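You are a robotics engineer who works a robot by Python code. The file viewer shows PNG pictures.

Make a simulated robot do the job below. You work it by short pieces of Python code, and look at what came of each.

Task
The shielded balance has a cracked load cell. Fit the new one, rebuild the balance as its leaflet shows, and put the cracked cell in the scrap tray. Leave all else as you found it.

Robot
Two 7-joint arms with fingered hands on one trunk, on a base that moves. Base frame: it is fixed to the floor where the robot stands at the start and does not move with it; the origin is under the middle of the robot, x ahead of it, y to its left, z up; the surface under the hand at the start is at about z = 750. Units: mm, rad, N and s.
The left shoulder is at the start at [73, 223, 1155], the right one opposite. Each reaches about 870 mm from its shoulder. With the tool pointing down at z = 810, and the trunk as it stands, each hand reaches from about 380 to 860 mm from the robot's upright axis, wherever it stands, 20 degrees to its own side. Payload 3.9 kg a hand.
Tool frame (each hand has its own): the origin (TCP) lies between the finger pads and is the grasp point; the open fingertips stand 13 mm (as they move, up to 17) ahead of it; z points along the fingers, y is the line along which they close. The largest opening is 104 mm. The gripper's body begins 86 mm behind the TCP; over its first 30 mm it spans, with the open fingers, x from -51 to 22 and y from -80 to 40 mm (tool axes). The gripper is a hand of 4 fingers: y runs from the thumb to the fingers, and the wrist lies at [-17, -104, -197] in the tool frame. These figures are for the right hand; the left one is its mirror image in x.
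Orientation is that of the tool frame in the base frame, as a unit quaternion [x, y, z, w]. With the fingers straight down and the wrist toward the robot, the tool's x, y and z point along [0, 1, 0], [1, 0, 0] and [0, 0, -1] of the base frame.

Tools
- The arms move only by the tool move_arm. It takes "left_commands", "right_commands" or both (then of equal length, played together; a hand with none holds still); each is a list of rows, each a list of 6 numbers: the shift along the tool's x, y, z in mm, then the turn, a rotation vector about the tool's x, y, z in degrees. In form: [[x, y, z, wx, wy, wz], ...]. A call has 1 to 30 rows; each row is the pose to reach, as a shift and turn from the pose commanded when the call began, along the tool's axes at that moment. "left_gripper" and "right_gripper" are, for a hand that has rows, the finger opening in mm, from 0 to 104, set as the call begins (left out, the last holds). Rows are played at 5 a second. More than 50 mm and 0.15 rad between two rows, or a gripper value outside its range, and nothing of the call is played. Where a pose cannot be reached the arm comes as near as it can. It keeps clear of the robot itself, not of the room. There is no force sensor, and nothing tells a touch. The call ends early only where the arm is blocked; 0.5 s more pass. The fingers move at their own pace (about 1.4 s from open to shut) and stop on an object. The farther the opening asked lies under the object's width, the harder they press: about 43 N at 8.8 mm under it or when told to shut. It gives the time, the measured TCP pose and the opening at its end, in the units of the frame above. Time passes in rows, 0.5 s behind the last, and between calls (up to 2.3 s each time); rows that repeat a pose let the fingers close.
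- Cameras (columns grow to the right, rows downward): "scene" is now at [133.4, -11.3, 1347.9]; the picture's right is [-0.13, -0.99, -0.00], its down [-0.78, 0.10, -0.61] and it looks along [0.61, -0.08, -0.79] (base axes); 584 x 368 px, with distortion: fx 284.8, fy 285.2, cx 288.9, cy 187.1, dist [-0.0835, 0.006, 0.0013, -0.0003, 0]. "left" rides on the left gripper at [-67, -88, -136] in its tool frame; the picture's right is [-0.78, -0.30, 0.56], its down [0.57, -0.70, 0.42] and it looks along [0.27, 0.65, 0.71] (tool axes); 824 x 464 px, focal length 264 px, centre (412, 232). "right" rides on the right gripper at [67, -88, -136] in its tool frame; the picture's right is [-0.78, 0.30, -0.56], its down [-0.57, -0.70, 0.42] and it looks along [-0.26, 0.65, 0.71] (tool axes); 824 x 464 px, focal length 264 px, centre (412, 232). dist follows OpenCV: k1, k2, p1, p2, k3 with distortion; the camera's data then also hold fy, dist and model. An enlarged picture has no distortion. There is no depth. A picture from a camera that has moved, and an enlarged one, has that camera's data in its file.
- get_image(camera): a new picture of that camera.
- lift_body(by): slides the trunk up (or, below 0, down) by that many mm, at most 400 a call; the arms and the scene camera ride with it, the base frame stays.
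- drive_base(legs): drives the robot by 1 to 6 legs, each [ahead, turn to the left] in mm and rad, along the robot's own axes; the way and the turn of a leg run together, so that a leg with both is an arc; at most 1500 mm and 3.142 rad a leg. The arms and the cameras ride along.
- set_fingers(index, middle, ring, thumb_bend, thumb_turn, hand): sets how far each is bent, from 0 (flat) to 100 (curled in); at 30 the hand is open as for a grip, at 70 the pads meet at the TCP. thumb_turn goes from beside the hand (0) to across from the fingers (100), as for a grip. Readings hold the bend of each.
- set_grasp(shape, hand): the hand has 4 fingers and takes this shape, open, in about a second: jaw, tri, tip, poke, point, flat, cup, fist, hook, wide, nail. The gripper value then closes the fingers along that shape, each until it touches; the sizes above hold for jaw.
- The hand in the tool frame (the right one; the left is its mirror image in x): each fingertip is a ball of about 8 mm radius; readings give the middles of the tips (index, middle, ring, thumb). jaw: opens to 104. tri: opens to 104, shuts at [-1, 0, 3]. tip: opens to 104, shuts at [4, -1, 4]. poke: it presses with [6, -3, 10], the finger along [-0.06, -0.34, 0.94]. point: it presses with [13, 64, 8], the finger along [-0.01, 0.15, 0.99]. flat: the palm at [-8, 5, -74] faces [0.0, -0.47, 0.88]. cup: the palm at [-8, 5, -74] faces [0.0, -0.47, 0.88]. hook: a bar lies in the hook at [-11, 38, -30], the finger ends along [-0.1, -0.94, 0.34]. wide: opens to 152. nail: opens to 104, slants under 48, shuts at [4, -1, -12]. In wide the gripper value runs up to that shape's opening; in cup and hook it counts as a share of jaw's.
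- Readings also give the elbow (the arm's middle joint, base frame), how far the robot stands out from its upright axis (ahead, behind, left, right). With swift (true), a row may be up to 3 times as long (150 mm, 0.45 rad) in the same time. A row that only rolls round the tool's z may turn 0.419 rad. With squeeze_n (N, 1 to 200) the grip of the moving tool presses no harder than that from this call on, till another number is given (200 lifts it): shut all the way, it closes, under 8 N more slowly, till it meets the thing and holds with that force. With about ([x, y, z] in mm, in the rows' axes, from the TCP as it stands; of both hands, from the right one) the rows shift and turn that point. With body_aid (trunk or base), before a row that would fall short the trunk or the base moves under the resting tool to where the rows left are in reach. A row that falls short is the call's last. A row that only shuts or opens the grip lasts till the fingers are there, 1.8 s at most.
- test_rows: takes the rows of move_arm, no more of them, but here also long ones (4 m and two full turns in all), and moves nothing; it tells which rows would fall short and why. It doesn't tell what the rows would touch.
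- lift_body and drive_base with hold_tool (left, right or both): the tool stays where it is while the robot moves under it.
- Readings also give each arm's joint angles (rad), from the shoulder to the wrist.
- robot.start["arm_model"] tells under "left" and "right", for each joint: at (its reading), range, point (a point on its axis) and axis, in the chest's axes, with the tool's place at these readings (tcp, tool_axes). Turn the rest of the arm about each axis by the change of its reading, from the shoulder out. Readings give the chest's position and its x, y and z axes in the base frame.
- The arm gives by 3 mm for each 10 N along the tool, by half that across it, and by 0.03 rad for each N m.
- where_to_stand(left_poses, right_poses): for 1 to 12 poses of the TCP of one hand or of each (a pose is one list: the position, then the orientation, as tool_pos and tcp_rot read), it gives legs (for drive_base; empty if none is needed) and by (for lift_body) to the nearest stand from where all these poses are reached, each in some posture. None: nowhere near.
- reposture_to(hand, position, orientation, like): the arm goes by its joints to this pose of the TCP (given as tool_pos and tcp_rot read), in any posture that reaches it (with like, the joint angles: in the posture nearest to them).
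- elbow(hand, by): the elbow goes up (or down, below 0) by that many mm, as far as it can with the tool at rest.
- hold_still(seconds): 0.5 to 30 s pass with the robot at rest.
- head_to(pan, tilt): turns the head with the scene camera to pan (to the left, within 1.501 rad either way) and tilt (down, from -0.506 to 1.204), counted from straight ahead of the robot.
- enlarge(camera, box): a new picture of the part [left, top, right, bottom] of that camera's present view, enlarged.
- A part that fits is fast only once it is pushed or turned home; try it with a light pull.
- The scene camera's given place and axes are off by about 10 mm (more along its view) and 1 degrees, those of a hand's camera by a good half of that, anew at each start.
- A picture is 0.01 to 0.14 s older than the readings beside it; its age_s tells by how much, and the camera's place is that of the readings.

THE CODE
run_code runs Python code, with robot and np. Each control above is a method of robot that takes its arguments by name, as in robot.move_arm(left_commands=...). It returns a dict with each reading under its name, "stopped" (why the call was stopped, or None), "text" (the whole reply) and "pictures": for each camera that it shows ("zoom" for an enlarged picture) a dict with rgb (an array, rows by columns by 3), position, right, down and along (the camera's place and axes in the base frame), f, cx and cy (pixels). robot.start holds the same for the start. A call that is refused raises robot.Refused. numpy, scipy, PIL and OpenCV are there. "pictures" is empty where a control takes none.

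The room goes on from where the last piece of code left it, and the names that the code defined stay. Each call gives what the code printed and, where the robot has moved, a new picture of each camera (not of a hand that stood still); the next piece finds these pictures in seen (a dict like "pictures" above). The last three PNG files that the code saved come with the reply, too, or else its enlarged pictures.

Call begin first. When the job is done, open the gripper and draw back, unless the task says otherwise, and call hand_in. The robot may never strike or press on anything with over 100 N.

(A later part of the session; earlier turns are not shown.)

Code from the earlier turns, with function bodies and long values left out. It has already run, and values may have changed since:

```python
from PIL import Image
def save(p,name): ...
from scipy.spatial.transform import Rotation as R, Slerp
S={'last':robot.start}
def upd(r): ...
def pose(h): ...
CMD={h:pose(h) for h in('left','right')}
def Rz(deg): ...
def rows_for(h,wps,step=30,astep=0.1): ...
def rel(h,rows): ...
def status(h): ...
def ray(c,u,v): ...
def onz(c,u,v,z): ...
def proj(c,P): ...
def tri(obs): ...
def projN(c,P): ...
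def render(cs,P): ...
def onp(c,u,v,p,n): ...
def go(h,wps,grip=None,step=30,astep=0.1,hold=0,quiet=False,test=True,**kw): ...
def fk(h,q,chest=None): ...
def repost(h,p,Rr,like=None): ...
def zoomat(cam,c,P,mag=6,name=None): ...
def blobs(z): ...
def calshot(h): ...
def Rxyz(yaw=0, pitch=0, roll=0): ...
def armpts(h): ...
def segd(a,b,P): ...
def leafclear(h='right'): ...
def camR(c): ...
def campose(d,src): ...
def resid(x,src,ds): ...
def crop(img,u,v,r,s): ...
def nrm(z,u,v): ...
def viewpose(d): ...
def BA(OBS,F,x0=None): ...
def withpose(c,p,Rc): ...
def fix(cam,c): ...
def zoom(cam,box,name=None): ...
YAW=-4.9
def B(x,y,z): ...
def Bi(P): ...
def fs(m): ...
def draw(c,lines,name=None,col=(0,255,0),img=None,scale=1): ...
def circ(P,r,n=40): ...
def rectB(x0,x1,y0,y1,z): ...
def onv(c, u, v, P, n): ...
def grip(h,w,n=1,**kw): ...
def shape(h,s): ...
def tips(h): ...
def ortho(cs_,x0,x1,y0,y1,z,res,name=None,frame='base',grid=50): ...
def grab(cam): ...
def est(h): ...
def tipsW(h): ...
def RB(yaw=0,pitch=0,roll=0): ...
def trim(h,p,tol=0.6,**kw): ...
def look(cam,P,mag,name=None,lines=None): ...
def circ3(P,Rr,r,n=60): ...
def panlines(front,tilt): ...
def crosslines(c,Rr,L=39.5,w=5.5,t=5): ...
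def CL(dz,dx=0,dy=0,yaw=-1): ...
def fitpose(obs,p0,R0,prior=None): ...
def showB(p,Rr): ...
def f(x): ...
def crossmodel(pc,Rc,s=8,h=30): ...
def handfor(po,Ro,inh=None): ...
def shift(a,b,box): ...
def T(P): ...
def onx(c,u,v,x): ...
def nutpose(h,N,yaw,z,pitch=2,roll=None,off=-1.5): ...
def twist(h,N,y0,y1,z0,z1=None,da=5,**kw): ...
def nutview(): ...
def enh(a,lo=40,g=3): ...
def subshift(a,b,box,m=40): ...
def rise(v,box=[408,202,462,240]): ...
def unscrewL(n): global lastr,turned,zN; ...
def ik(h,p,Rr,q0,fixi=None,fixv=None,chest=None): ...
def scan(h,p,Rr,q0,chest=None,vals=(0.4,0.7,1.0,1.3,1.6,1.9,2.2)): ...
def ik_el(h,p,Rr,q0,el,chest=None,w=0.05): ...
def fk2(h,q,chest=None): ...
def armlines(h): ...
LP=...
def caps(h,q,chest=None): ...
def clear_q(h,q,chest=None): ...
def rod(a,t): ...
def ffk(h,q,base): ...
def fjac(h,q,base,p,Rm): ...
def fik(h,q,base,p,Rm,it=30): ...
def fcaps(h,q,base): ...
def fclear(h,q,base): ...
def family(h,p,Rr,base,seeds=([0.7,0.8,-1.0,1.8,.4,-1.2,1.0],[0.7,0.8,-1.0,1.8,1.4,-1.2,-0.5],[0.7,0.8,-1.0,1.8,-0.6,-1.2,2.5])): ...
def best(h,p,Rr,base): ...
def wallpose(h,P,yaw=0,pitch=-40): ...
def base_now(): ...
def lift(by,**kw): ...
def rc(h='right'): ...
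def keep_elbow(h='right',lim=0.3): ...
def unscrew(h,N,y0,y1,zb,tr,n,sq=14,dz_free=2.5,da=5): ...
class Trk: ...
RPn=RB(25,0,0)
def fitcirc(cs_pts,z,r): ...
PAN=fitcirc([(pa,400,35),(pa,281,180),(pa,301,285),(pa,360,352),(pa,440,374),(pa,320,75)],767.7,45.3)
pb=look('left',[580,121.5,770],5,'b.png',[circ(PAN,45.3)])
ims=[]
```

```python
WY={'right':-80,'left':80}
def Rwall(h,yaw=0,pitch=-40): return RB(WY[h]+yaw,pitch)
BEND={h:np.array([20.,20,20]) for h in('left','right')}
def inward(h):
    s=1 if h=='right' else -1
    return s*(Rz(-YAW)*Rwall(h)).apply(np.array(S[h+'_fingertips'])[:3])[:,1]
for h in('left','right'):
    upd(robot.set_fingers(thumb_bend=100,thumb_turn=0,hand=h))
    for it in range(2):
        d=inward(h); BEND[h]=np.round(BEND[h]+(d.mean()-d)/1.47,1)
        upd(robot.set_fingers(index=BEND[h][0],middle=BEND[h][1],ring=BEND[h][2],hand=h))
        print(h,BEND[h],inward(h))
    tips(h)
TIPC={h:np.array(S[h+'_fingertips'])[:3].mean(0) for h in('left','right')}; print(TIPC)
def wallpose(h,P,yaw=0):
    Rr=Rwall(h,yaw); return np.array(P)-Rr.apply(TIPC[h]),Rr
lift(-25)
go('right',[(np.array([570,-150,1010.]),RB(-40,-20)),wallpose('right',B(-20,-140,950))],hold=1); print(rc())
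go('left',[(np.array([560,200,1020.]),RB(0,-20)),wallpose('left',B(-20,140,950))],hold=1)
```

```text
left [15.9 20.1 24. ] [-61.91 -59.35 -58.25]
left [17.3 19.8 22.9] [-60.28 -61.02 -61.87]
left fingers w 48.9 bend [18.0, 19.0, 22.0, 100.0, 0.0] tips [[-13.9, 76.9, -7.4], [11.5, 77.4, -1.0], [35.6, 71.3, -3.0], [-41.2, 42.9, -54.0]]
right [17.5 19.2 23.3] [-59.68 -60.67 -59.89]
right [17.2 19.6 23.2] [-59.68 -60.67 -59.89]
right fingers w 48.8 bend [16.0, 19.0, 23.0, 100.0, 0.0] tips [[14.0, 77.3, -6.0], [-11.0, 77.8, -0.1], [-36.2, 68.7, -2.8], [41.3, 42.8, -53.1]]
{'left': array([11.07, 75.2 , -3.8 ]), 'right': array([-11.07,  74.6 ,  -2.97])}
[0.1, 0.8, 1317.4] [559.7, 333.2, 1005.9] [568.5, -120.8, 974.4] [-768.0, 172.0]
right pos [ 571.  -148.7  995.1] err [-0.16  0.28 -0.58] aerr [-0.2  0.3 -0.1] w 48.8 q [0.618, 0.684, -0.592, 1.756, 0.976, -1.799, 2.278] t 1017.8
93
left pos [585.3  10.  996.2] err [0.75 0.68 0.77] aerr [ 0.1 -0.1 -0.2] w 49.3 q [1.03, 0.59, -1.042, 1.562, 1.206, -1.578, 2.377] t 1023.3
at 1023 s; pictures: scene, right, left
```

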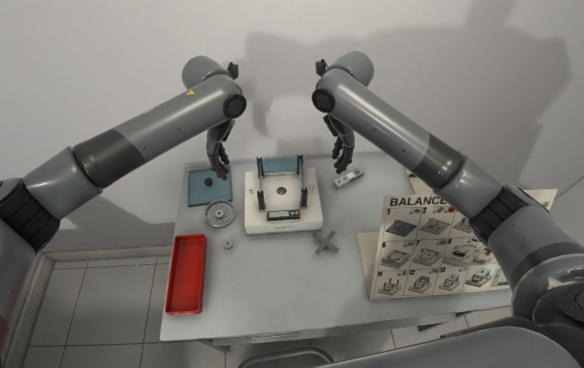

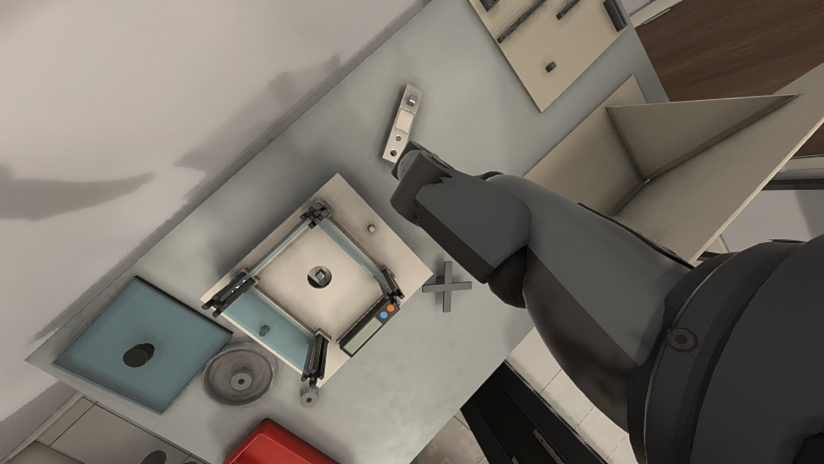

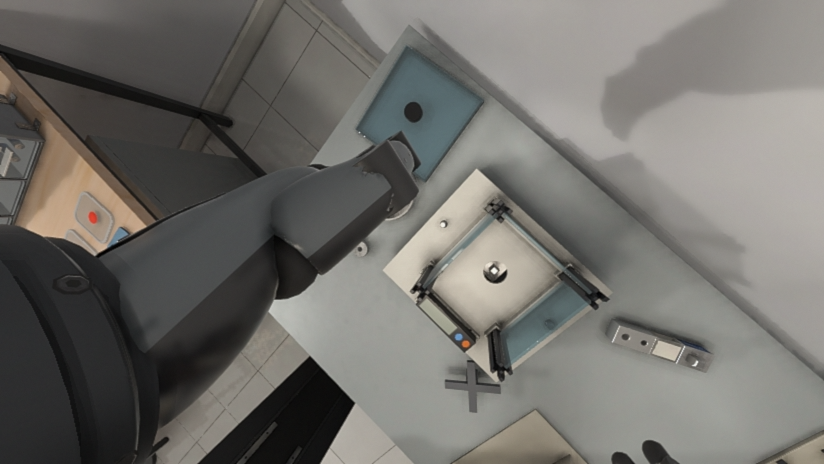

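```python
def rows2(tgts,step,astep):
    # tgts: list of {h:(p,R)} ; equal length rows
    out={'left':[],'right':[]}; cur=dict(CMD)
    for t in tgts:
        n=max(1,*[int(np.ceil(np.linalg.norm(t[h][0]-cur[h][0])/step)) for h in t],*[int(np.ceil((cur[h][1].inv()*t[h][1]).magnitude()/astep)) for h in t])
        for h in out:
            dv=(cur[h][1].inv()*t[h][1]).as_rotvec()
            out[h]+=[(cur[h][0]+(t[h][0]-cur[h][0])*i/n,cur[h][1]*R.from_rotvec(dv*i/n)) for i in range(1,n+1)]
        cur=dict(t)
    return out
def go2(tgts,step=10,astep=0.05,hold=1,dry=False,quiet=False):
    if isinstance(tgts,dict): tgts=[tgts]
    rw=rows2(tgts,step,astep)
    for h in rw: rw[h]+=[rw[h][-1]]*hold
    while rw['left']:
        ch={h:rw[h][:30] for h in rw}; rw={h:rw[h][30:] for h in rw}
        args={h+'_commands':rel(h,ch[h]) for h in ch}
        t=robot.test_rows(**args)
        if dry: print(t['text'].split('fingertips')[0]); return
        if 'every row is in reach' not in t['text']: raise RuntimeError('NOT MOVED: '+t['text'][:500])
        r=upd(robot.move_arm(**args))
        for h in ch: CMD[h]=ch[h][-1]
        extra=[l for l in r['text'].split('\n') if ('short' in l or 'block' in l or 'stopp' in l or 'out of reach' in l)]
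        if r['stopped'] or extra:
            print('STOPPED',r['stopped'],extra); raise RuntimeError('stopped')
    if not quiet: status('left');status('right'); print('leaflet',rc())
GX=-20;GZ=-21
def hold2(P,yaw=0,half=115.5,tilt=(0,0)):
    # P: centre of the shield on the housing's top face
    Rt=Rz(YAW+yaw)*R.from_euler('xy',tilt,degrees=True)*Rz(-YAW)
    out={}
    for h,s in(('left',1),('right',-1)):
        Rr=Rt*Rwall(h); out[h]=(np.array(P)+(Rt*Rz(YAW)).apply([GX,s*half,GZ])-Rr.apply(TIPC[h]),Rr)
    return out
H0=B(0,0,816); HP_=np.array([368,20,804.])
go2([hold2(H0,half=128),hold2(H0,half=107),hold2(H0+[0,0,90],half=107),hold2(HP_+[0,0,100],half=107),hold2(HP_,half=107),hold2(HP_,half=128)],step=40,dry=True,hold=0)
sl=look('left',B(0,0,816),2.6,'a.png');sr=look('right',B(0,0,816),2.6,'b.png')
cnl=look('left',[650,-290,765],5);cnr=look('right',[650,-290,765],5)
Image.fromarray(np.hstack([cnl['rgb'],cnr['rgb']])).save('c.png')
```

```text
every row is in reach
left
at 1023 s; pictures: scene, a.png, b.png, c.png
```

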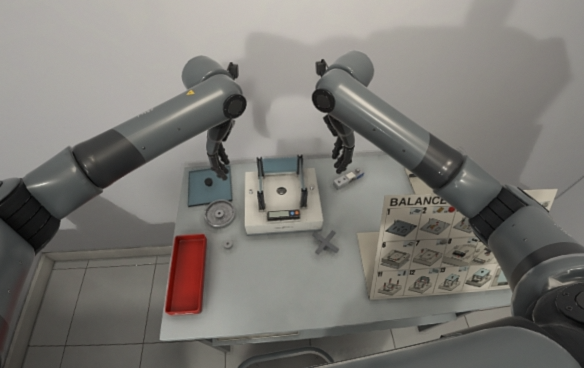

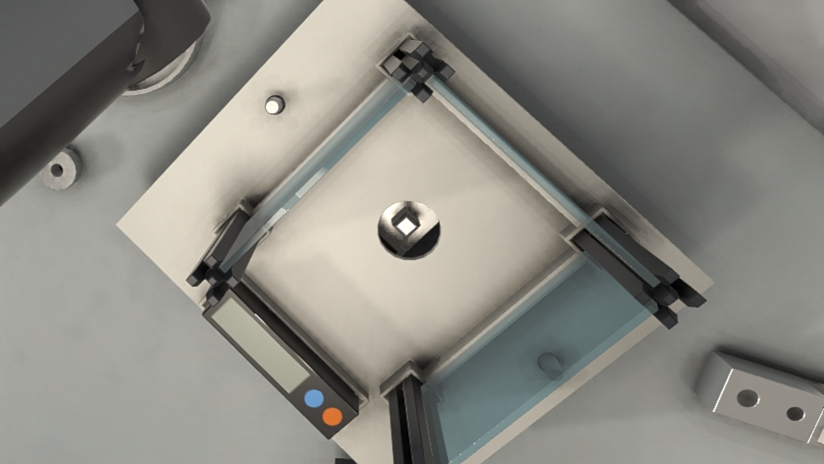

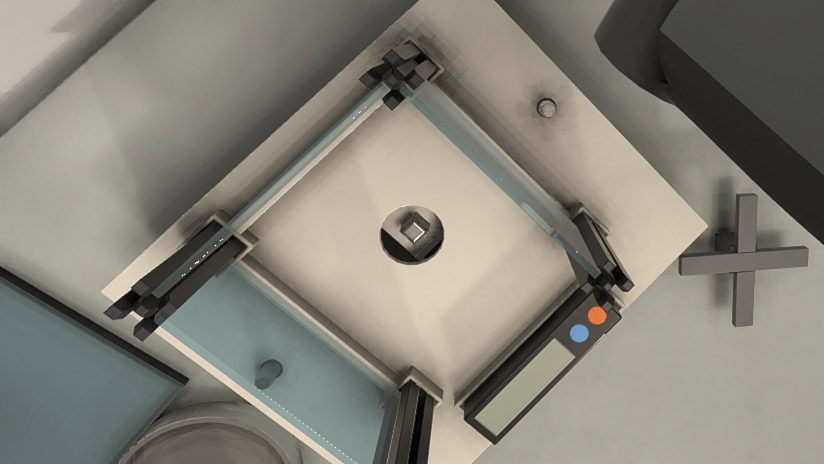

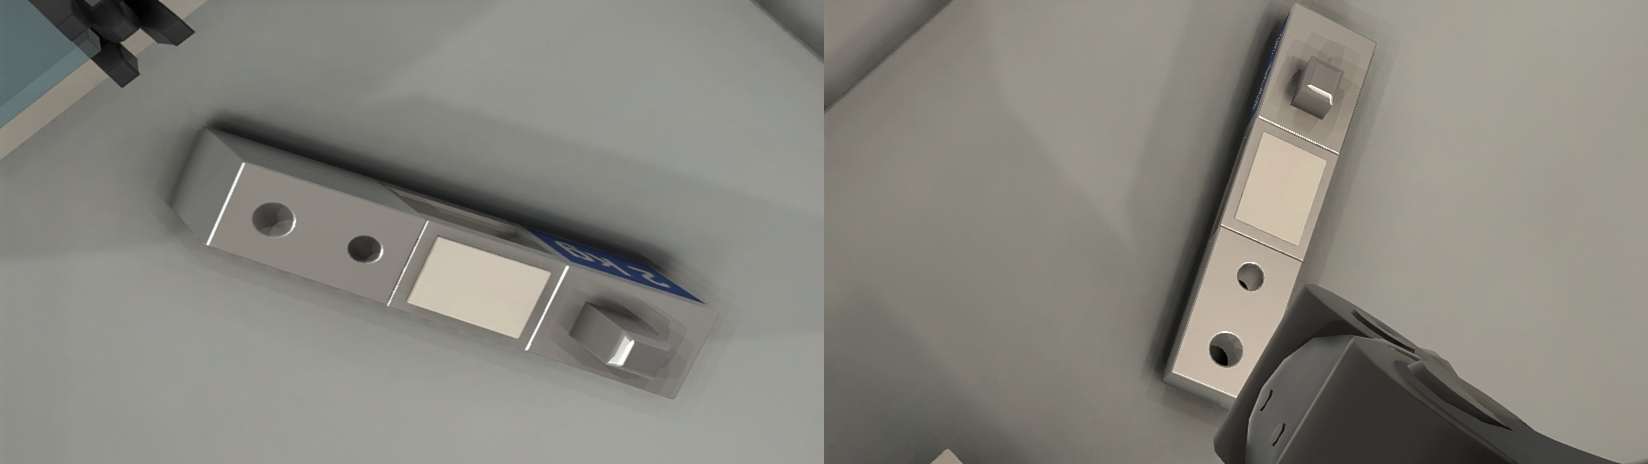

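```python
for n,a,b in [('studL',(274,105),(263,381)),('studR',(555,372),(547,109)),('peg',(406,226),(412,232)),('hole',(408.5,230.5),(412,235)),('O',(332,416),(597,315.5)),('B',(314,398),(579,333))]:
    P,e=tri([(sl,*a),(sr,*b)]); print(n,Bi(P),e)
NC={}
for n,a,b in [('h1',(273,219),(402,349)),('h2',(365,249),(426,276)),('c1',(245,163),(349,372)),('c2',(207,245),(413,397)),('e1',(719,312),(473,3)),('e2',(674,398),(553,42)),('peg',(643,358),(501,76)),('m1',(427,221),(396,225)),('m2',(389,305),(477,260)),('n1',(568,266),(435,116)),('n2',(526,349),(514,153))]:
    NC[n],e=tri([(cnl,*a),(cnr,*b)]); print(n,NC[n],e)
ax=NC['peg']-NC['h1']; print(np.degrees(np.arctan2(ax[1],ax[0])),np.linalg.norm(ax[:2]),np.linalg.norm(NC['h2']-NC['h1']),np.linalg.norm(NC['c1']-NC['c2']),np.linalg.norm(NC['e1']-NC['c1']))
go2(hold2(H0+[0,0,70],half=128),step=15); go2(hold2(H0,half=128),step=10,hold=2)
print(Bi(tipsW('left')),Bi(tipsW('right')))
```

```text
studL [ -0.58  90.84 825.95] [0.59 0.59]
studR [ -0.19 -88.65 825.79] [0.24 0.24]
peg [ -1.27   1.72 807.64] [0.02 0.02]
hole [ -1.15   0.97 814.52] [0.2 0.2]
O [-90.52 -35.18 835.47] [0.46 0.46]
B [-90.37 -23.01 835.54] [0.41 0.41]
h1 [ 630.57 -262.24  768.86] [0.47 0.47]
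h2 [ 639.32 -282.43  769.24] [0.41 0.41]
c1 [ 637.45 -246.29  769.7 ] [0.67 0.67]
c2 [ 617.1  -252.86  774.48] [1.82 1.82]
e1 [ 680.83 -349.43  766.34] [0.6 0.6]
e2 [ 657.42 -359.55  766.47] [0.58 0.58]
peg [ 660.66 -334.57  780.5 ] [0.34 0.34]
m1 [ 654.84 -286.52  769.48] [0.29 0.29]
m2 [ 631.75 -296.45  769.95] [0.44 0.44]
n1 [ 667.37 -317.69  767.79] [0.45 0.45]
n2 [ 644.39 -327.49  767.78] [0.5 0.5]
-67.41090339468835 78.33654070942836 22.01096646740569 21.9126797859642 111.9435752645407
left pos [582.7  -4.5 909.2] err [-0.83 -1.86 -1.23] aerr [ 0.2 -0.2 -0.4] w 49.3 q [0.963, 0.478, -1.145, 1.393, 1.112, -1.421, 2.337] t 1025.1
right pos [ 571.3 -137.4  910.6] err [-0.88 -0.38 -0.08] aerr [-0.3  0.2 -0. ] w 48.8 q [0.576, 0.618, -0.709, 1.607, 0.878, -1.62, 2.236] t 1025.1
leaflet 59
left pos [582.8  -3.4 839.7] err [-0.73 -0.76 -0.73] aerr [ 0.2 -0.2 -0.4] w 49.3 q [0.922, 0.386, -1.22, 1.203, 1.073, -1.278, 2.274] t 1027.1
right pos [ 571.2 -139.6  841.2] err [-0.98 -2.58  0.52] aerr [-0.2  0.1 -0.1] w 48.8 q [0.557, 0.562, -0.791, 1.44, 0.833, -1.457, 2.189] t 1027.1
leaflet 19
[[  4.82 124.84 795.68]
 [-21.37 127.23 790.72]
 [-45.7  128.23 796.1 ]
 [ 32.24 124.88 853.93]] [[   3.62 -128.66  798.09]
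 [ -20.61 -130.69  791.29]
 [ -45.56 -131.3   798.77]
 [  32.31 -128.45  854.25]]
at 1027 s; pictures: scene, right, left
```

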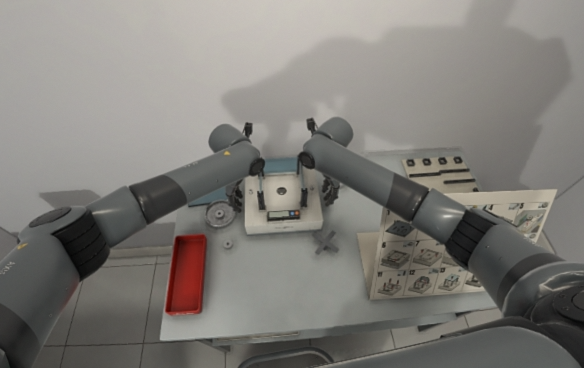

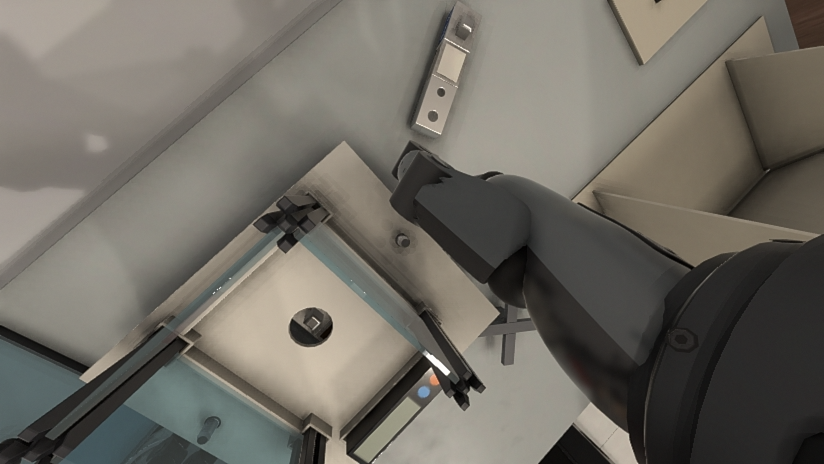

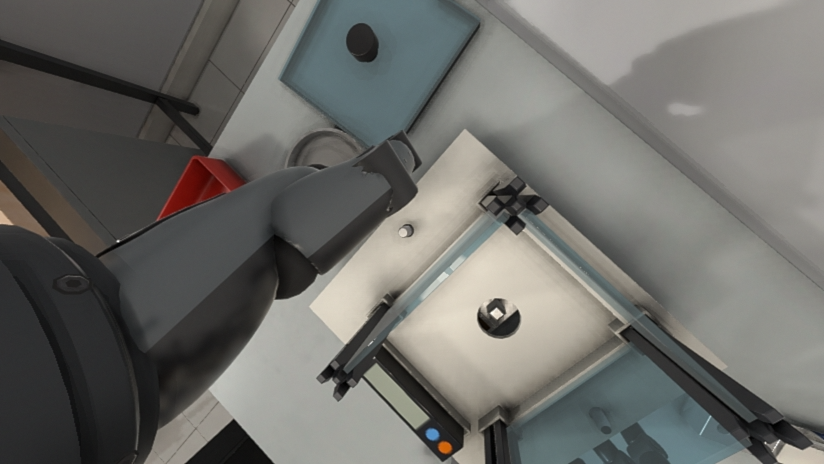

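```python
q=np.array(S['right_joint angles']); b=base_now()
print({n:int(segd(a,c,LP)-r) for n,a,c,r in fcaps('right',q,b)},S['right_elbow'])
F=family('right',*CMD['right'],b,seeds=(q,)); F.sort(key=lambda q:q[0])
for q in F[::2]: print(q,ffk('right',q,b)[2][3].round(0),int(fclear('right',q,b)))
```

```text
{'upper': 125, 'elb': 37, 'fore': 19, 'barrel': 120, 'wrist': 120, 'palm': 133, 'cam': 177} [248.1, -341.7, 1113.3]
[ 0.4   0.16 -0.32  1.34  0.33 -1.64  1.87] [ 216. -250. 1060.] 40
[ 0.43  0.3  -0.47  1.38  0.51 -1.6   1.99] [ 224. -284. 1071.] 26
[ 0.48  0.43 -0.63  1.41  0.68 -1.54  2.09] [ 235. -316. 1088.] 18
[ 0.56  0.56 -0.79  1.44  0.83 -1.45  2.19] [ 250. -342. 1112.] 20
[ 0.61  0.62 -0.88  1.45  0.91 -1.4   2.23] [ 258. -353. 1126.] 23
[ 0.72  0.71 -1.06  1.47  1.04 -1.3   2.3 ] [ 275. -368. 1156.] 35
[ 0.84  0.78 -1.25  1.49  1.17 -1.19  2.36] [ 293. -376. 1187.] 49
[ 0.98  0.82 -1.45  1.5   1.29 -1.08  2.41] [ 310. -376. 1219.] 62
[ 1.13  0.83 -1.65  1.51  1.41 -0.96  2.44] [ 327. -369. 1249.] 73
[ 1.27  0.81 -1.85  1.51  1.53 -0.84  2.45] [ 342. -355. 1278.] 84
[ 1.4   0.75 -2.03  1.5   1.67 -0.73  2.45] [ 356. -334. 1305.] 93
[ 1.52  0.68 -2.2   1.49  1.84 -0.62  2.41] [ 367. -308. 1327.] 102
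[ 1.61  0.59 -2.34  1.47  2.04 -0.53  2.34] [ 374. -279. 1343.] 110
[ 1.67  0.5  -2.45  1.44  2.25 -0.47  2.22] [ 379. -252. 1352.] 118
at 1027 s; pictures: none, as the robot has not moved
```

```python
r=upd(robot.elbow(hand='right',by=80)); print(S['right_joint angles'],rc())
go2(hold2(H0,half=117),step=4,hold=1)
print(Bi(tipsW('left'))[:3].ravel(),Bi(tipsW('right'))[:3].ravel())
go2(hold2(H0,half=107),step=2,hold=2)
print(Bi(tipsW('left'))[:3].ravel(),Bi(tipsW('right'))[:3].ravel()); tips('left');tips('right')
def HL(P,yaw=0,tilt=(0,0)):
    Rt=Rz(YAW+yaw)*R.from_euler('xy',tilt,degrees=True); W=lambda *v:np.array(P)+Rt.apply(v)
    rect=lambda x0,x1,y0,y1,z:[W(x0,y0,z),W(x1,y0,z),W(x1,y1,z),W(x0,y1,z),W(x0,y0,z)]
    return [rect(-106.7,79.3,-107.5,107.5,0),[W(-106.7,-107.5,-54),W(-106.7,107.5,-54)],circ3(P,Rt,14),circ3(W(0,89.6,0),Rt,5),circ3(W(0,-89.6,0),Rt,5)]
go2(hold2(H0+[0,0,7],half=107),step=1.5,hold=2)
print(Bi(tipsW('left'))[:3].ravel(),Bi(tipsW('right'))[:3].ravel())
look('scene',B(-40,0,810),3.5,'a.png',HL(H0+[0,0,5]));look('left',B(0,50,816),2.5,'b.png',HL(H0+[0,0,5]));look('right',B(0,-50,816),2.5,'c.png',HL(H0+[0,0,5]));
```

```text
[0.864, 0.789, -1.285, 1.491, 1.189, -1.173, 2.372] 51
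left pos [581.3 -12.8 840.5] err [-1.29  0.8   0.07] aerr [ 0.2 -0.2 -0.2] w 49.2 q [0.929, 0.356, -1.222, 1.18, 1.07, -1.279, 2.283] t 1029.6
right pos [ 572.4 -127.8  840.3] err [-0.72 -1.74 -0.38] aerr [-0.3  0.2 -0. ] w 49.1 q [0.869, 0.759, -1.286, 1.471, 1.18, -1.18, 2.382] t 1029.6
leaflet 51
[  3.67 114.52 796.13 -21.69 117.54 791.39 -46.02 118.48 796.77] [   3.98 -116.99  797.39  -20.26 -119.04  790.61  -45.21 -119.66  798.1 ]
left pos [582.9 -18.4 840.1] err [ 1.16  5.16 -0.33] aerr [ 1.  -0.1 -0.2] w 49.2 q [0.939, 0.333, -1.227, 1.157, 1.065, -1.292, 2.292] t 1031.7
right pos [ 573.4 -124.9  838.5] err [-0.58 -8.8  -2.18] aerr [-1.3  0.3 -0.1] w 48.8 q [0.876, 0.738, -1.292, 1.461, 1.166, -1.197, 2.4] t 1031.7
leaflet 53
[  7.1  117.42 795.74 -19.63 115.75 790.03 -44.52 115.62 796.73] [   5.81 -113.96  795.31  -19.76 -113.72  789.74  -44.99 -112.4   798.57]
left fingers w 49.2 bend [11.0, 18.0, 20.0, 100.0, 0.0] tips [[-14.8, 82.1, -10.3], [11.2, 80.8, -1.8], [35.7, 73.1, -4.1], [-40.5, 43.1, -53.9]]
right fingers w 48.8 bend [17.0, 21.0, 26.0, 100.0, 0.0] tips [[14.6, 75.6, -6.0], [-10.5, 75.6, 1.4], [-35.2, 65.8, -1.8], [41.3, 42.8, -53.1]]
left pos [582.8 -16.9 846.3] err [ 1.06  6.66 -1.13] aerr [ 0.9 -0.2 -0.1] w 49.2 q [0.939, 0.347, -1.22, 1.185, 1.063, -1.306, 2.3] t 1033.6
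right pos [ 573.5 -121.5  846.1] err [-0.48 -5.4  -1.58] aerr [-1.   0.5 -0.5] w 48.7 q [0.88, 0.75, -1.281, 1.48, 1.176, -1.208, 2.407] t 1033.6
leaflet 59
[  7.04 116.46 802.46 -20.28 113.16 796.68 -45.66 113.75 804.  ] [   5.19 -113.17  802.3   -19.52 -114.91  796.89  -45.65 -114.65  805.12]
at 1034 s; pictures: scene, right, left, a.png, b.png, c.png
```

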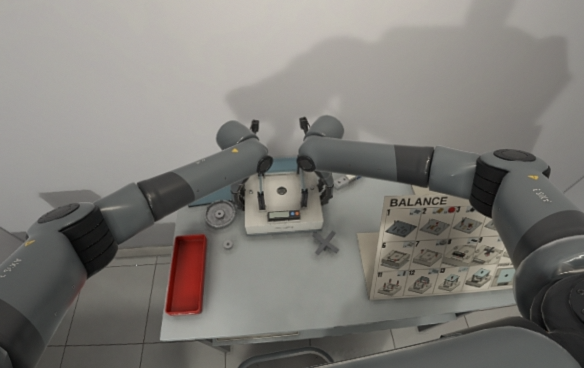

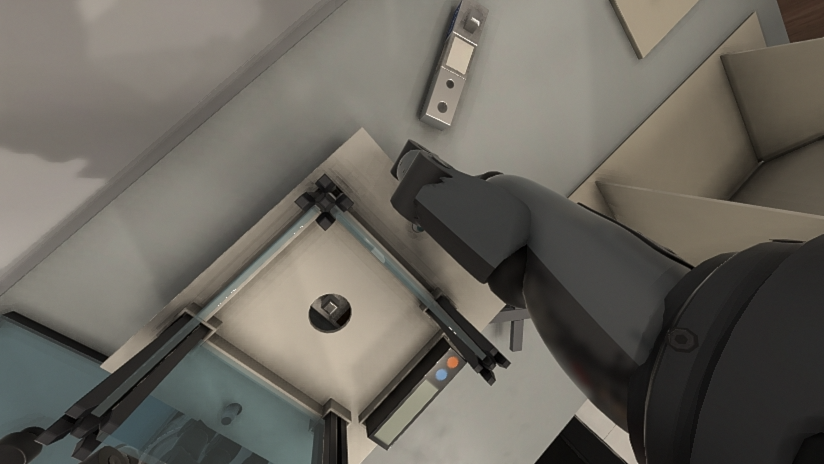

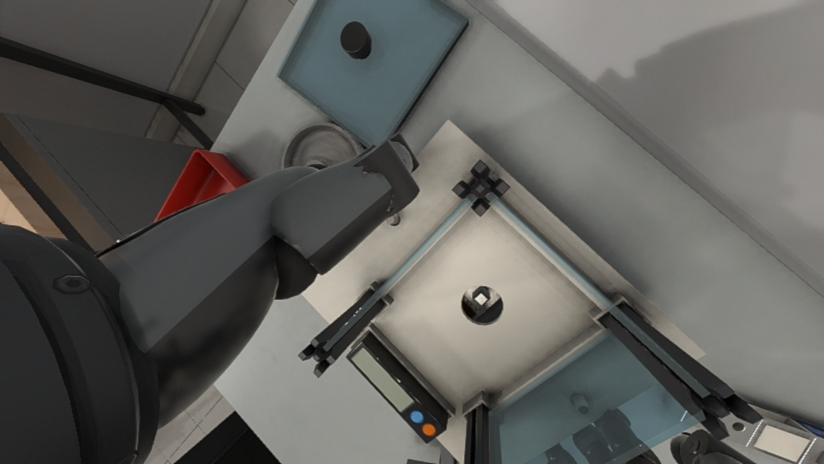

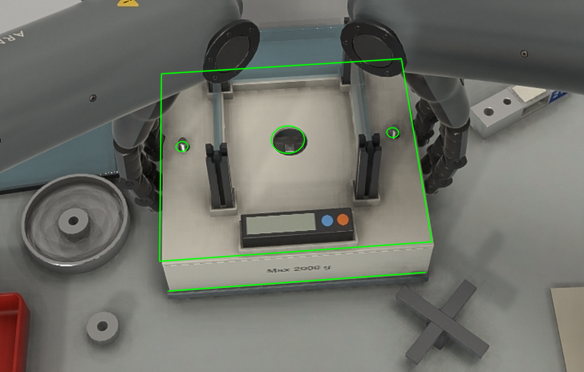

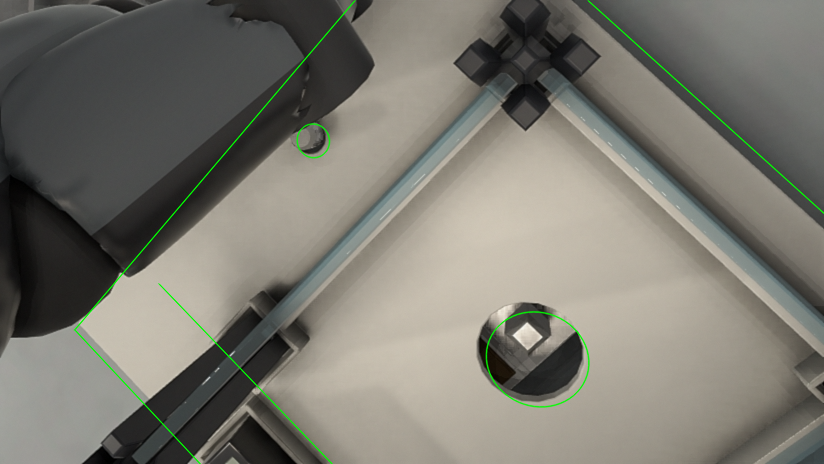

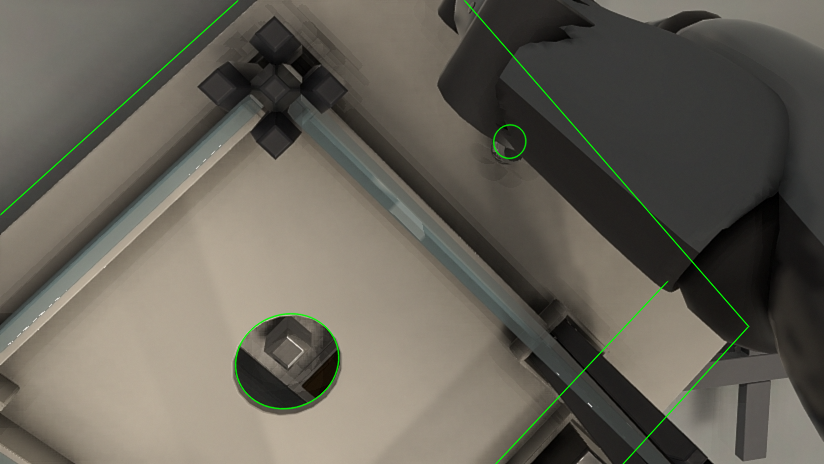

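```python
go2(hold2(H0+[0,0,22],half=107),step=2,hold=2); tips('left');tips('right')
Lh=HL(H0+[0,0,20])
look('scene',B(-60,0,810),4,'a.png',Lh);look('left',B(0,50,836),2.5,'b.png',Lh);look('right',B(0,-50,836),2.5,'c.png',Lh);
```

```text
left pos [583.  -19.1 862.2] err [ 1.26  4.46 -0.23] aerr [ 0.9 -0.1 -0.2] w 49.0 q [0.946, 0.37, -1.201, 1.234, 1.068, -1.337, 2.318] t 1036.3
right pos [ 572.3 -122.2  860. ] err [-1.68 -6.1  -2.68] aerr [-1.2  0.4 -0.4] w 48.7 q [0.887, 0.775, -1.265, 1.522, 1.183, -1.234, 2.416] t 1036.3
leaflet 68
left fingers w 49.0 bend [12.0, 18.0, 20.0, 100.0, 0.0] tips [[-15.0, 80.8, -9.9], [10.9, 81.0, -2.8], [35.8, 73.3, -4.8], [-41.9, 43.0, -54.1]]
right fingers w 48.7 bend [18.0, 19.0, 24.0, 100.0, 0.0] tips [[13.8, 74.8, -5.6], [-11.6, 77.7, 0.6], [-36.0, 68.1, -2.1], [41.3, 42.8, -53.1]]
at 1037 s; pictures: scene, right, left, a.png, b.png, c.png
```

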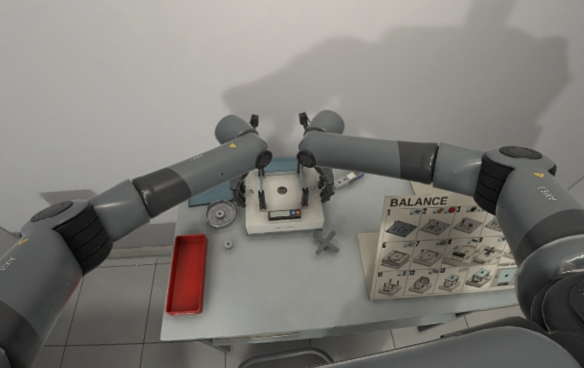

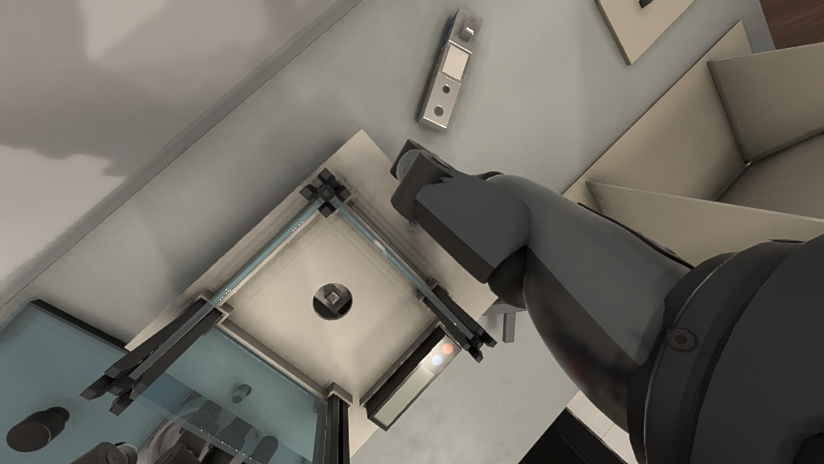

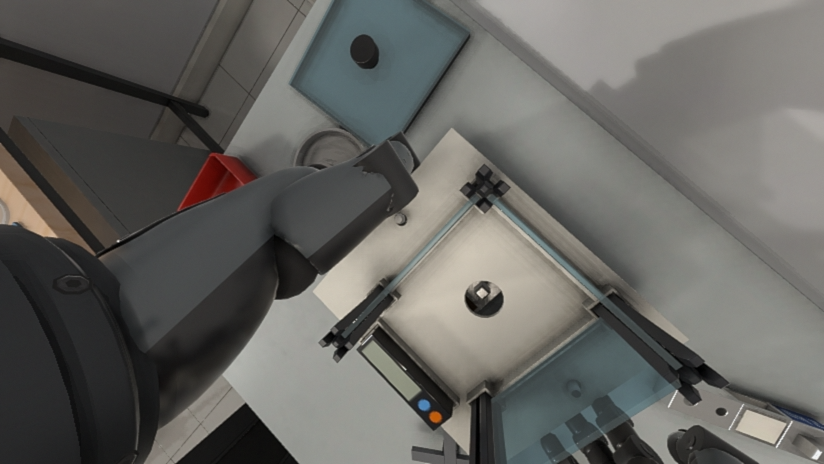

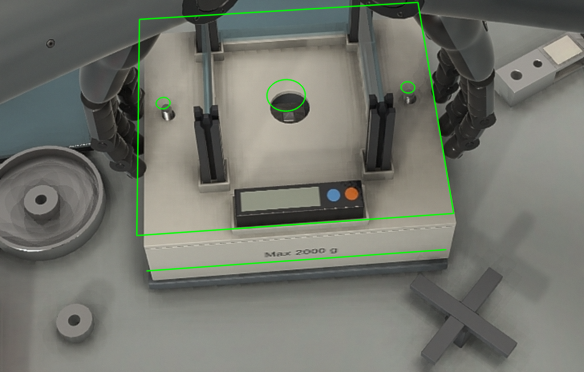

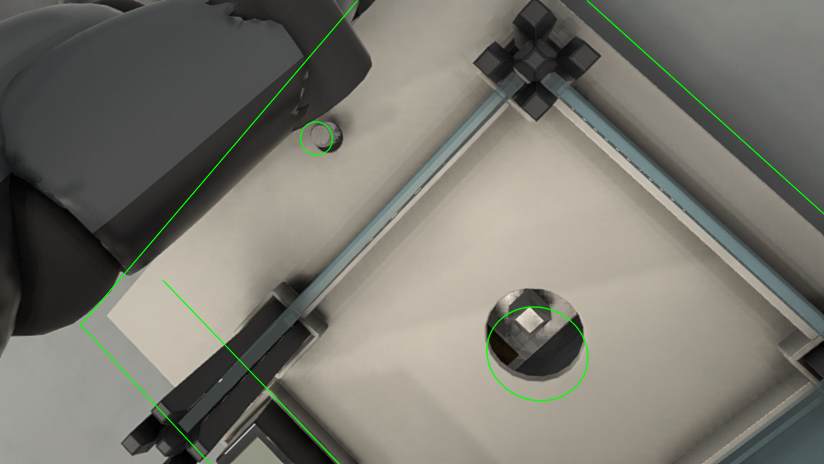

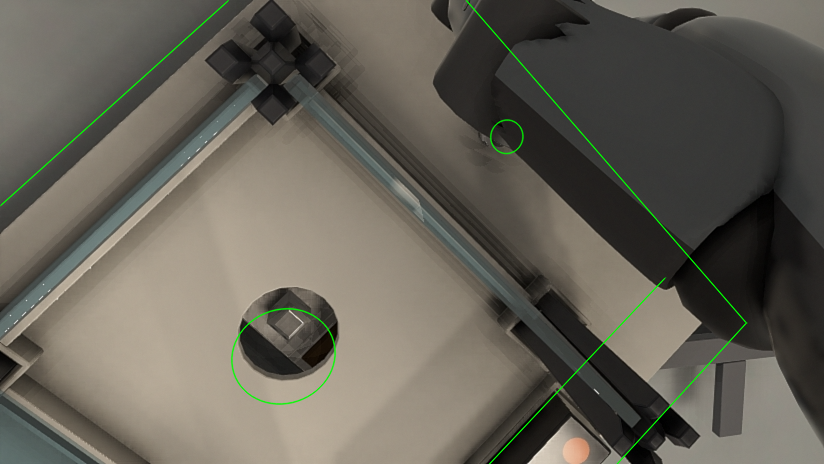

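```python
c=grab('scene')
a=zoomat('scene',c,B(-20,115,812),6);b=zoomat('scene',c,B(-20,-115,812),6)
Image.fromarray(np.hstack([a['rgb'],b['rgb']])).save('a.png')
look('left',B(-20,-115,820),4,'b.png');look('right',B(-20,115,820),4,'c.png')
print(Bi(tipsW('left')),Bi(tipsW('right')))
for h in('left','right'):
    J=fk2(h,S[h+'_joint angles']); print(h,J[5][0],J[5][1],fk(h,S[h+'_joint angles'])[0],CMD[h][0])
print(S['last']['text'])
```

```text
[[  7.08 116.57 819.28]
 [-19.18 116.9  813.7 ]
 [-44.51 116.63 820.16]
 [ 33.42 110.25 877.35]] [[   3.75 -111.    817.08]
 [ -21.62 -113.65  810.63]
 [ -46.58 -112.04  818.96]
 [  32.13 -111.22  873.92]]
left [ 577.42   27.2  1080.49] [-0.85 -0.53  0.03] [582.32 -18.9  862.21] [581.74 -23.56 862.43]
right [ 561.94 -165.44 1078.8 ] [ 0.8  -0.6  -0.03] [ 573.36 -121.63  860.29] [ 573.98 -116.1   862.68]
taken
at 1037 s; pictures: a.png, b.png, c.png
```

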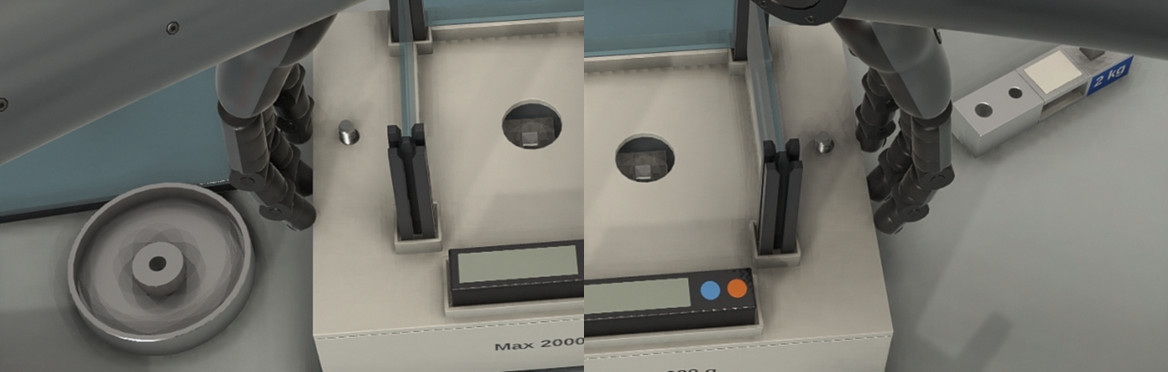

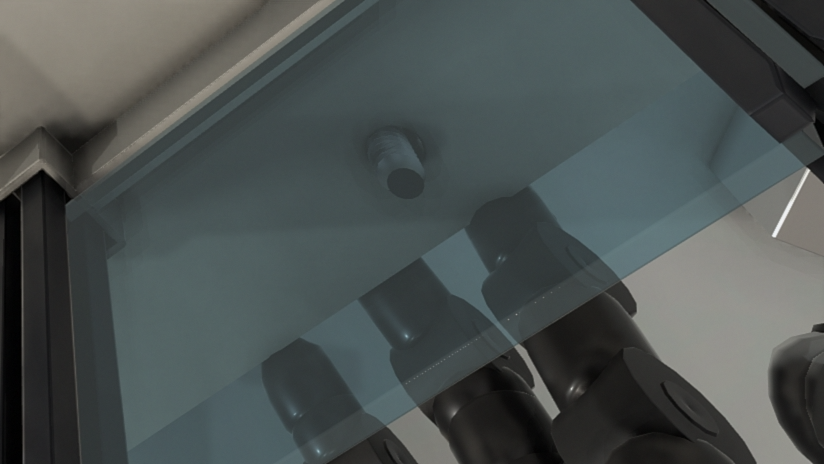

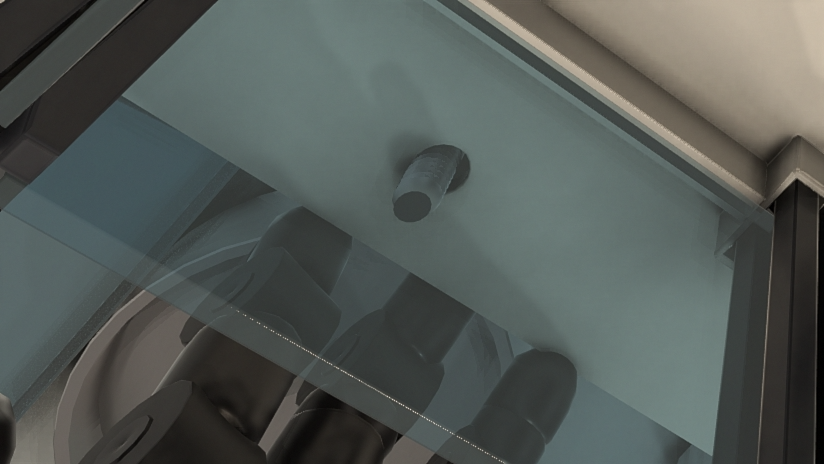

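```python
def errs():
    o=[]
    for h in('left','right'):
        p,Rr=est(h); pf=fk(h,S[h+'_joint angles'])[0]; e=Rz(-YAW).apply(p-CMD[h][0]); a=Rz(-YAW).apply(np.degrees((Rr*CMD[h][1].inv()).as_rotvec()))
        o.append(np.r_[e,a,np.array(S[h+'_bend'][:3])])
    return np.array(o)
go2(hold2(H0+[0,0,22],half=124),step=4,hold=1,quiet=True); print(errs())
go2(hold2(H0+[0,0,-8],half=124),step=6,hold=2,quiet=True); print(errs())
go2(hold2(H0+[0,0,-8],half=107),step=3,hold=2,quiet=True); print('squeezed\n',errs())
c=grab('scene');u,v=proj(c,B(-107,-60,770));BS=[int(u-49),int(v-31),int(u-49)+98,int(v-31)+62]; ims=[]
for dz in(-14,-15,-9,-3,2):
    go2(hold2(H0+[0,0,dz],half=107),step=2,hold=1,quiet=True); print(dz,'\n',errs()); ims.append(zoom('scene',BS)['rgb'][60:330,140:440])
Image.fromarray(np.hstack(ims)).save('a.png')
```

```text
[[-0.88 -0.78 -0.1   0.08 -0.25 -0.35 14.   19.   22.  ]
 [ 0.59 -1.41 -0.51 -0.28  0.17 -0.02 17.   19.   23.  ]]
[[-1.15 -0.2  -1.19  0.09 -0.2  -0.32 14.   19.   22.  ]
 [-2.19  0.07 -0.66 -0.27  0.2   0.03 17.   19.   23.  ]]
squeezed
 [[-0.66  5.79 -2.4   0.99 -0.05 -0.19 13.   19.   22.  ]
 [ 0.65 -6.51 -1.3  -0.98  0.32 -0.47 16.   20.   24.  ]]
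-14 
 [[-1.59  4.84  0.69  1.32 -0.3  -0.16 12.   18.   17.  ]
 [-0.14 -3.81 -0.91 -1.14  0.11  0.09 15.   18.   22.  ]]
-15 
 [[-1.17  3.75  0.77  1.31 -0.24 -0.19 12.   18.   21.  ]
 [ 0.53 -3.86 -0.01 -1.16 -0.01 -0.29 14.   18.   23.  ]]
-9 
 [[ 0.19  3.57 -2.21  0.73 -0.03 -0.12 11.   18.   21.  ]
 [ 1.79 -5.96 -1.31 -0.85  0.26 -0.39 17.   20.   23.  ]]
-3 
 [[ 1.43  6.12 -2.39  0.88 -0.13 -0.15 11.   18.   21.  ]
 [ 0.6  -5.68 -2.12 -0.94  0.1   0.09 12.   19.   24.  ]]
2 
 [[-0.48  6.62 -1.06  0.88 -0.08 -0.29 12.   18.   21.  ]
 [-0.21 -3.14 -0.91 -1.03  0.16  0.16 12.   18.   23.  ]]
at 1049 s; pictures: scene, right, left, a.png
```

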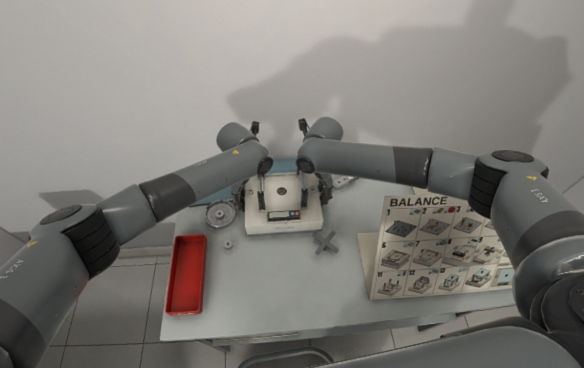

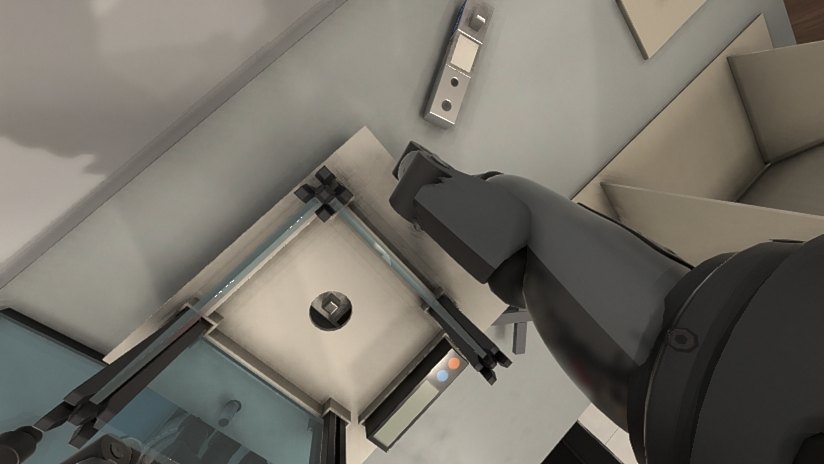

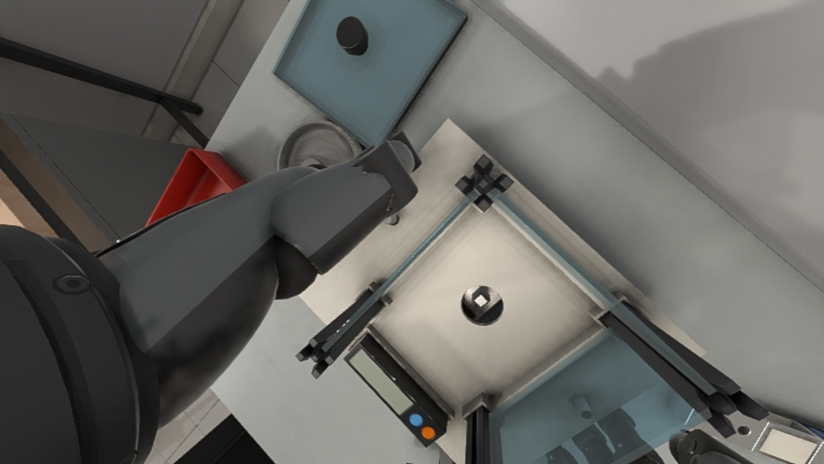

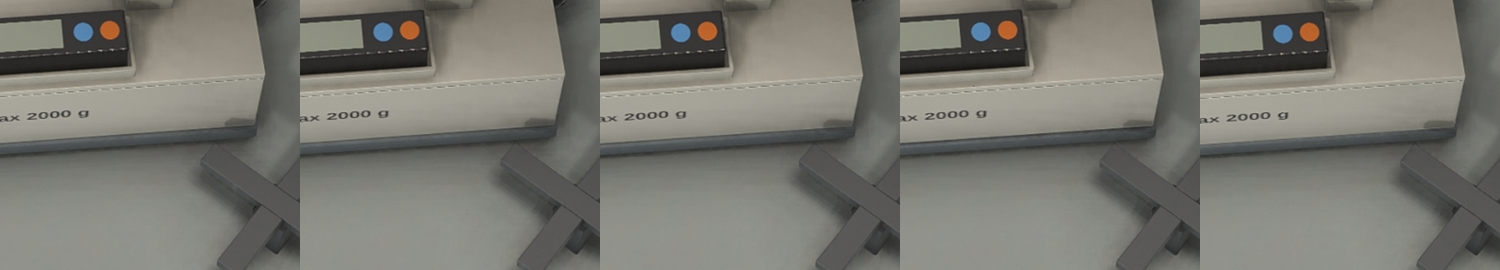

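```python
go2(hold2(H0+[0,0,2],half=122),step=4,hold=1,quiet=True)
go2(hold2(H0+[0,0,-16],half=122),step=6,hold=1,quiet=True); print(errs())
go2(hold2(H0+[0,0,-16],half=107),step=3,hold=1,quiet=True); print(errs())
def fing(h,add):
    b=BEND[h]+add; upd(robot.set_fingers(index=float(b[0]),middle=float(b[1]),ring=float(b[2]),hand=h))
for add in(4,8):
    for h in('left','right'): fing(h,add)
    print(add,'\n',errs())
ims=[]
for dz in(-18,-12,-8):
    go2(hold2(H0+[0,0,dz],half=107),step=2,hold=1,quiet=True); print(dz,'\n',errs()); ims.append(zoom('scene',BS)['rgb'][60:330,140:440])
Image.fromarray(np.hstack(ims)).save('a.png')
```

```text
[[-1.17  0.43 -0.34  0.1  -0.13 -0.41 12.   19.   22.  ]
 [-0.09 -0.12 -1.41 -0.21  0.18  0.11 11.   19.   23.  ]]
[[-1.61  6.26 -0.87  1.15 -0.08 -0.15 12.   20.   23.  ]
 [ 1.74 -5.46 -1.89 -1.15  0.3   0.05 11.   20.   25.  ]]
4 
 [[ -0.04  11.19  -2.17   1.92  -0.06  -0.08  18.    22.    26.  ]
 [  3.41 -11.98  -2.93  -2.02   0.31  -0.35  22.    23.    28.  ]]
8 
 [[  1.71  15.52  -3.14   2.45  -0.14   0.22  22.    26.    30.  ]
 [  4.04 -15.24  -2.29  -2.55   0.22  -0.58  24.    27.    31.  ]]
-18 
 [[  1.74  15.1   -2.92   2.5   -0.19   0.08  22.    26.    30.  ]
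 [  3.91 -14.72  -1.81  -2.67   0.12  -0.79  24.    27.    31.  ]]
-12 
 [[  1.45  14.81  -4.05   2.5    0.06   0.28  22.    26.    30.  ]
 [  3.85 -15.68  -4.85  -2.6    0.26  -0.92  23.    27.    30.  ]]
-8 
 [[  0.26  15.26  -3.57   2.44   0.16   0.18  22.    26.    30.  ]
 [  3.56 -14.02  -4.1   -2.62   0.29  -0.91  23.    26.    30.  ]]
at 1062 s; pictures: scene, right, left, a.png
```

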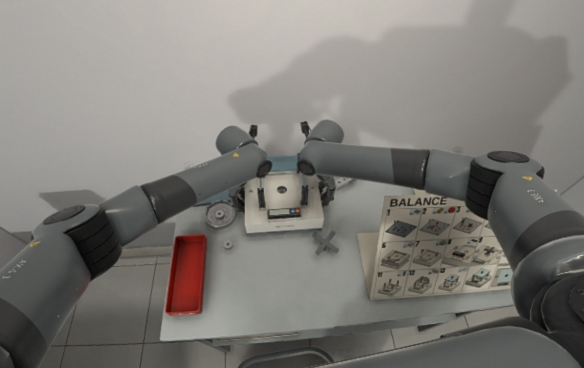

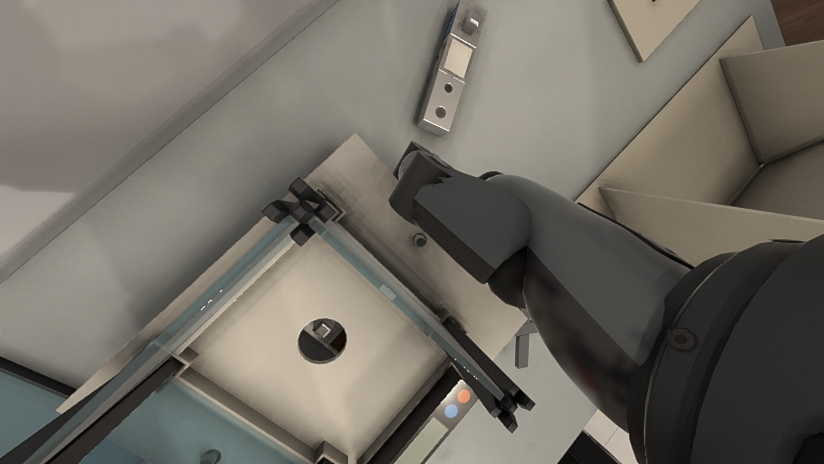

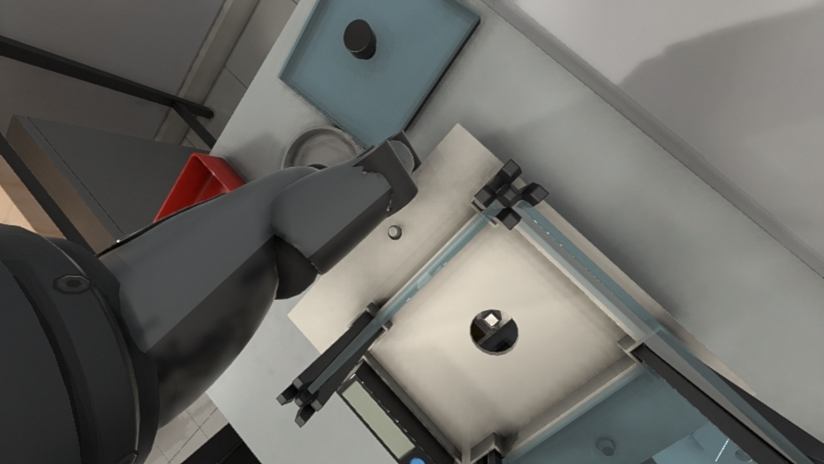

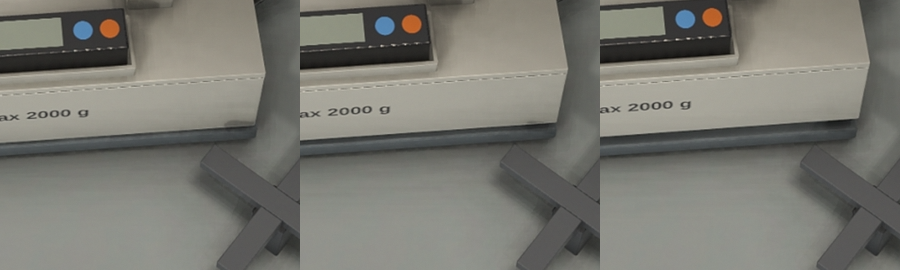

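```python
SLB={'left':[420,250,660,385],'right':[170,260,410,395]}
ref={h:zoom(h,SLB[h]) for h in SLB}
def slip(): 
    o=[]
    for h,b in(('left',[160,190,350,370]),('right',[430,190,620,370])): o.append(subshift(ref[h],zoom(h,SLB[h]),b))
    return np.array(o).ravel()
Image.fromarray(np.hstack([ref[h]['rgb'] for h in ref])).save('b.png')
for dz in(0,10,30):
    go2(hold2(H0+[0,0,dz],half=107),step=2.5,hold=1,quiet=True); print(dz,slip(),'\n',errs())
look('scene',B(-60,0,830),4,'a.png',HL(H0+[0,0,44]));
```

```text
0 [-2.69  3.19  0.85 -0.82 -1.24  0.9 ] 
 [[  0.33  14.61  -3.67   2.34   0.05   0.29  22.    26.    30.  ]
 [  2.72 -15.17  -3.37  -2.55   0.3   -0.77  23.    26.    30.  ]]
10 [-1.35  2.3   0.84 -5.18 -2.81  0.9 ] 
 [[  0.48  14.92  -3.55   2.46   0.2    0.28  22.    26.    30.  ]
 [  2.18 -15.4   -2.27  -2.68   0.31  -0.7   23.    27.    31.  ]]
30 [-4.7   6.05  0.77 -0.06 -7.28  0.9 ] 
 [[  1.29  14.71  -2.1    2.44   0.06   0.28  23.    26.    30.  ]
 [  2.27 -14.33  -3.14  -2.59   0.33  -0.83  22.    26.    30.  ]]
at 1067 s; pictures: scene, right, left, b.png, a.png
```

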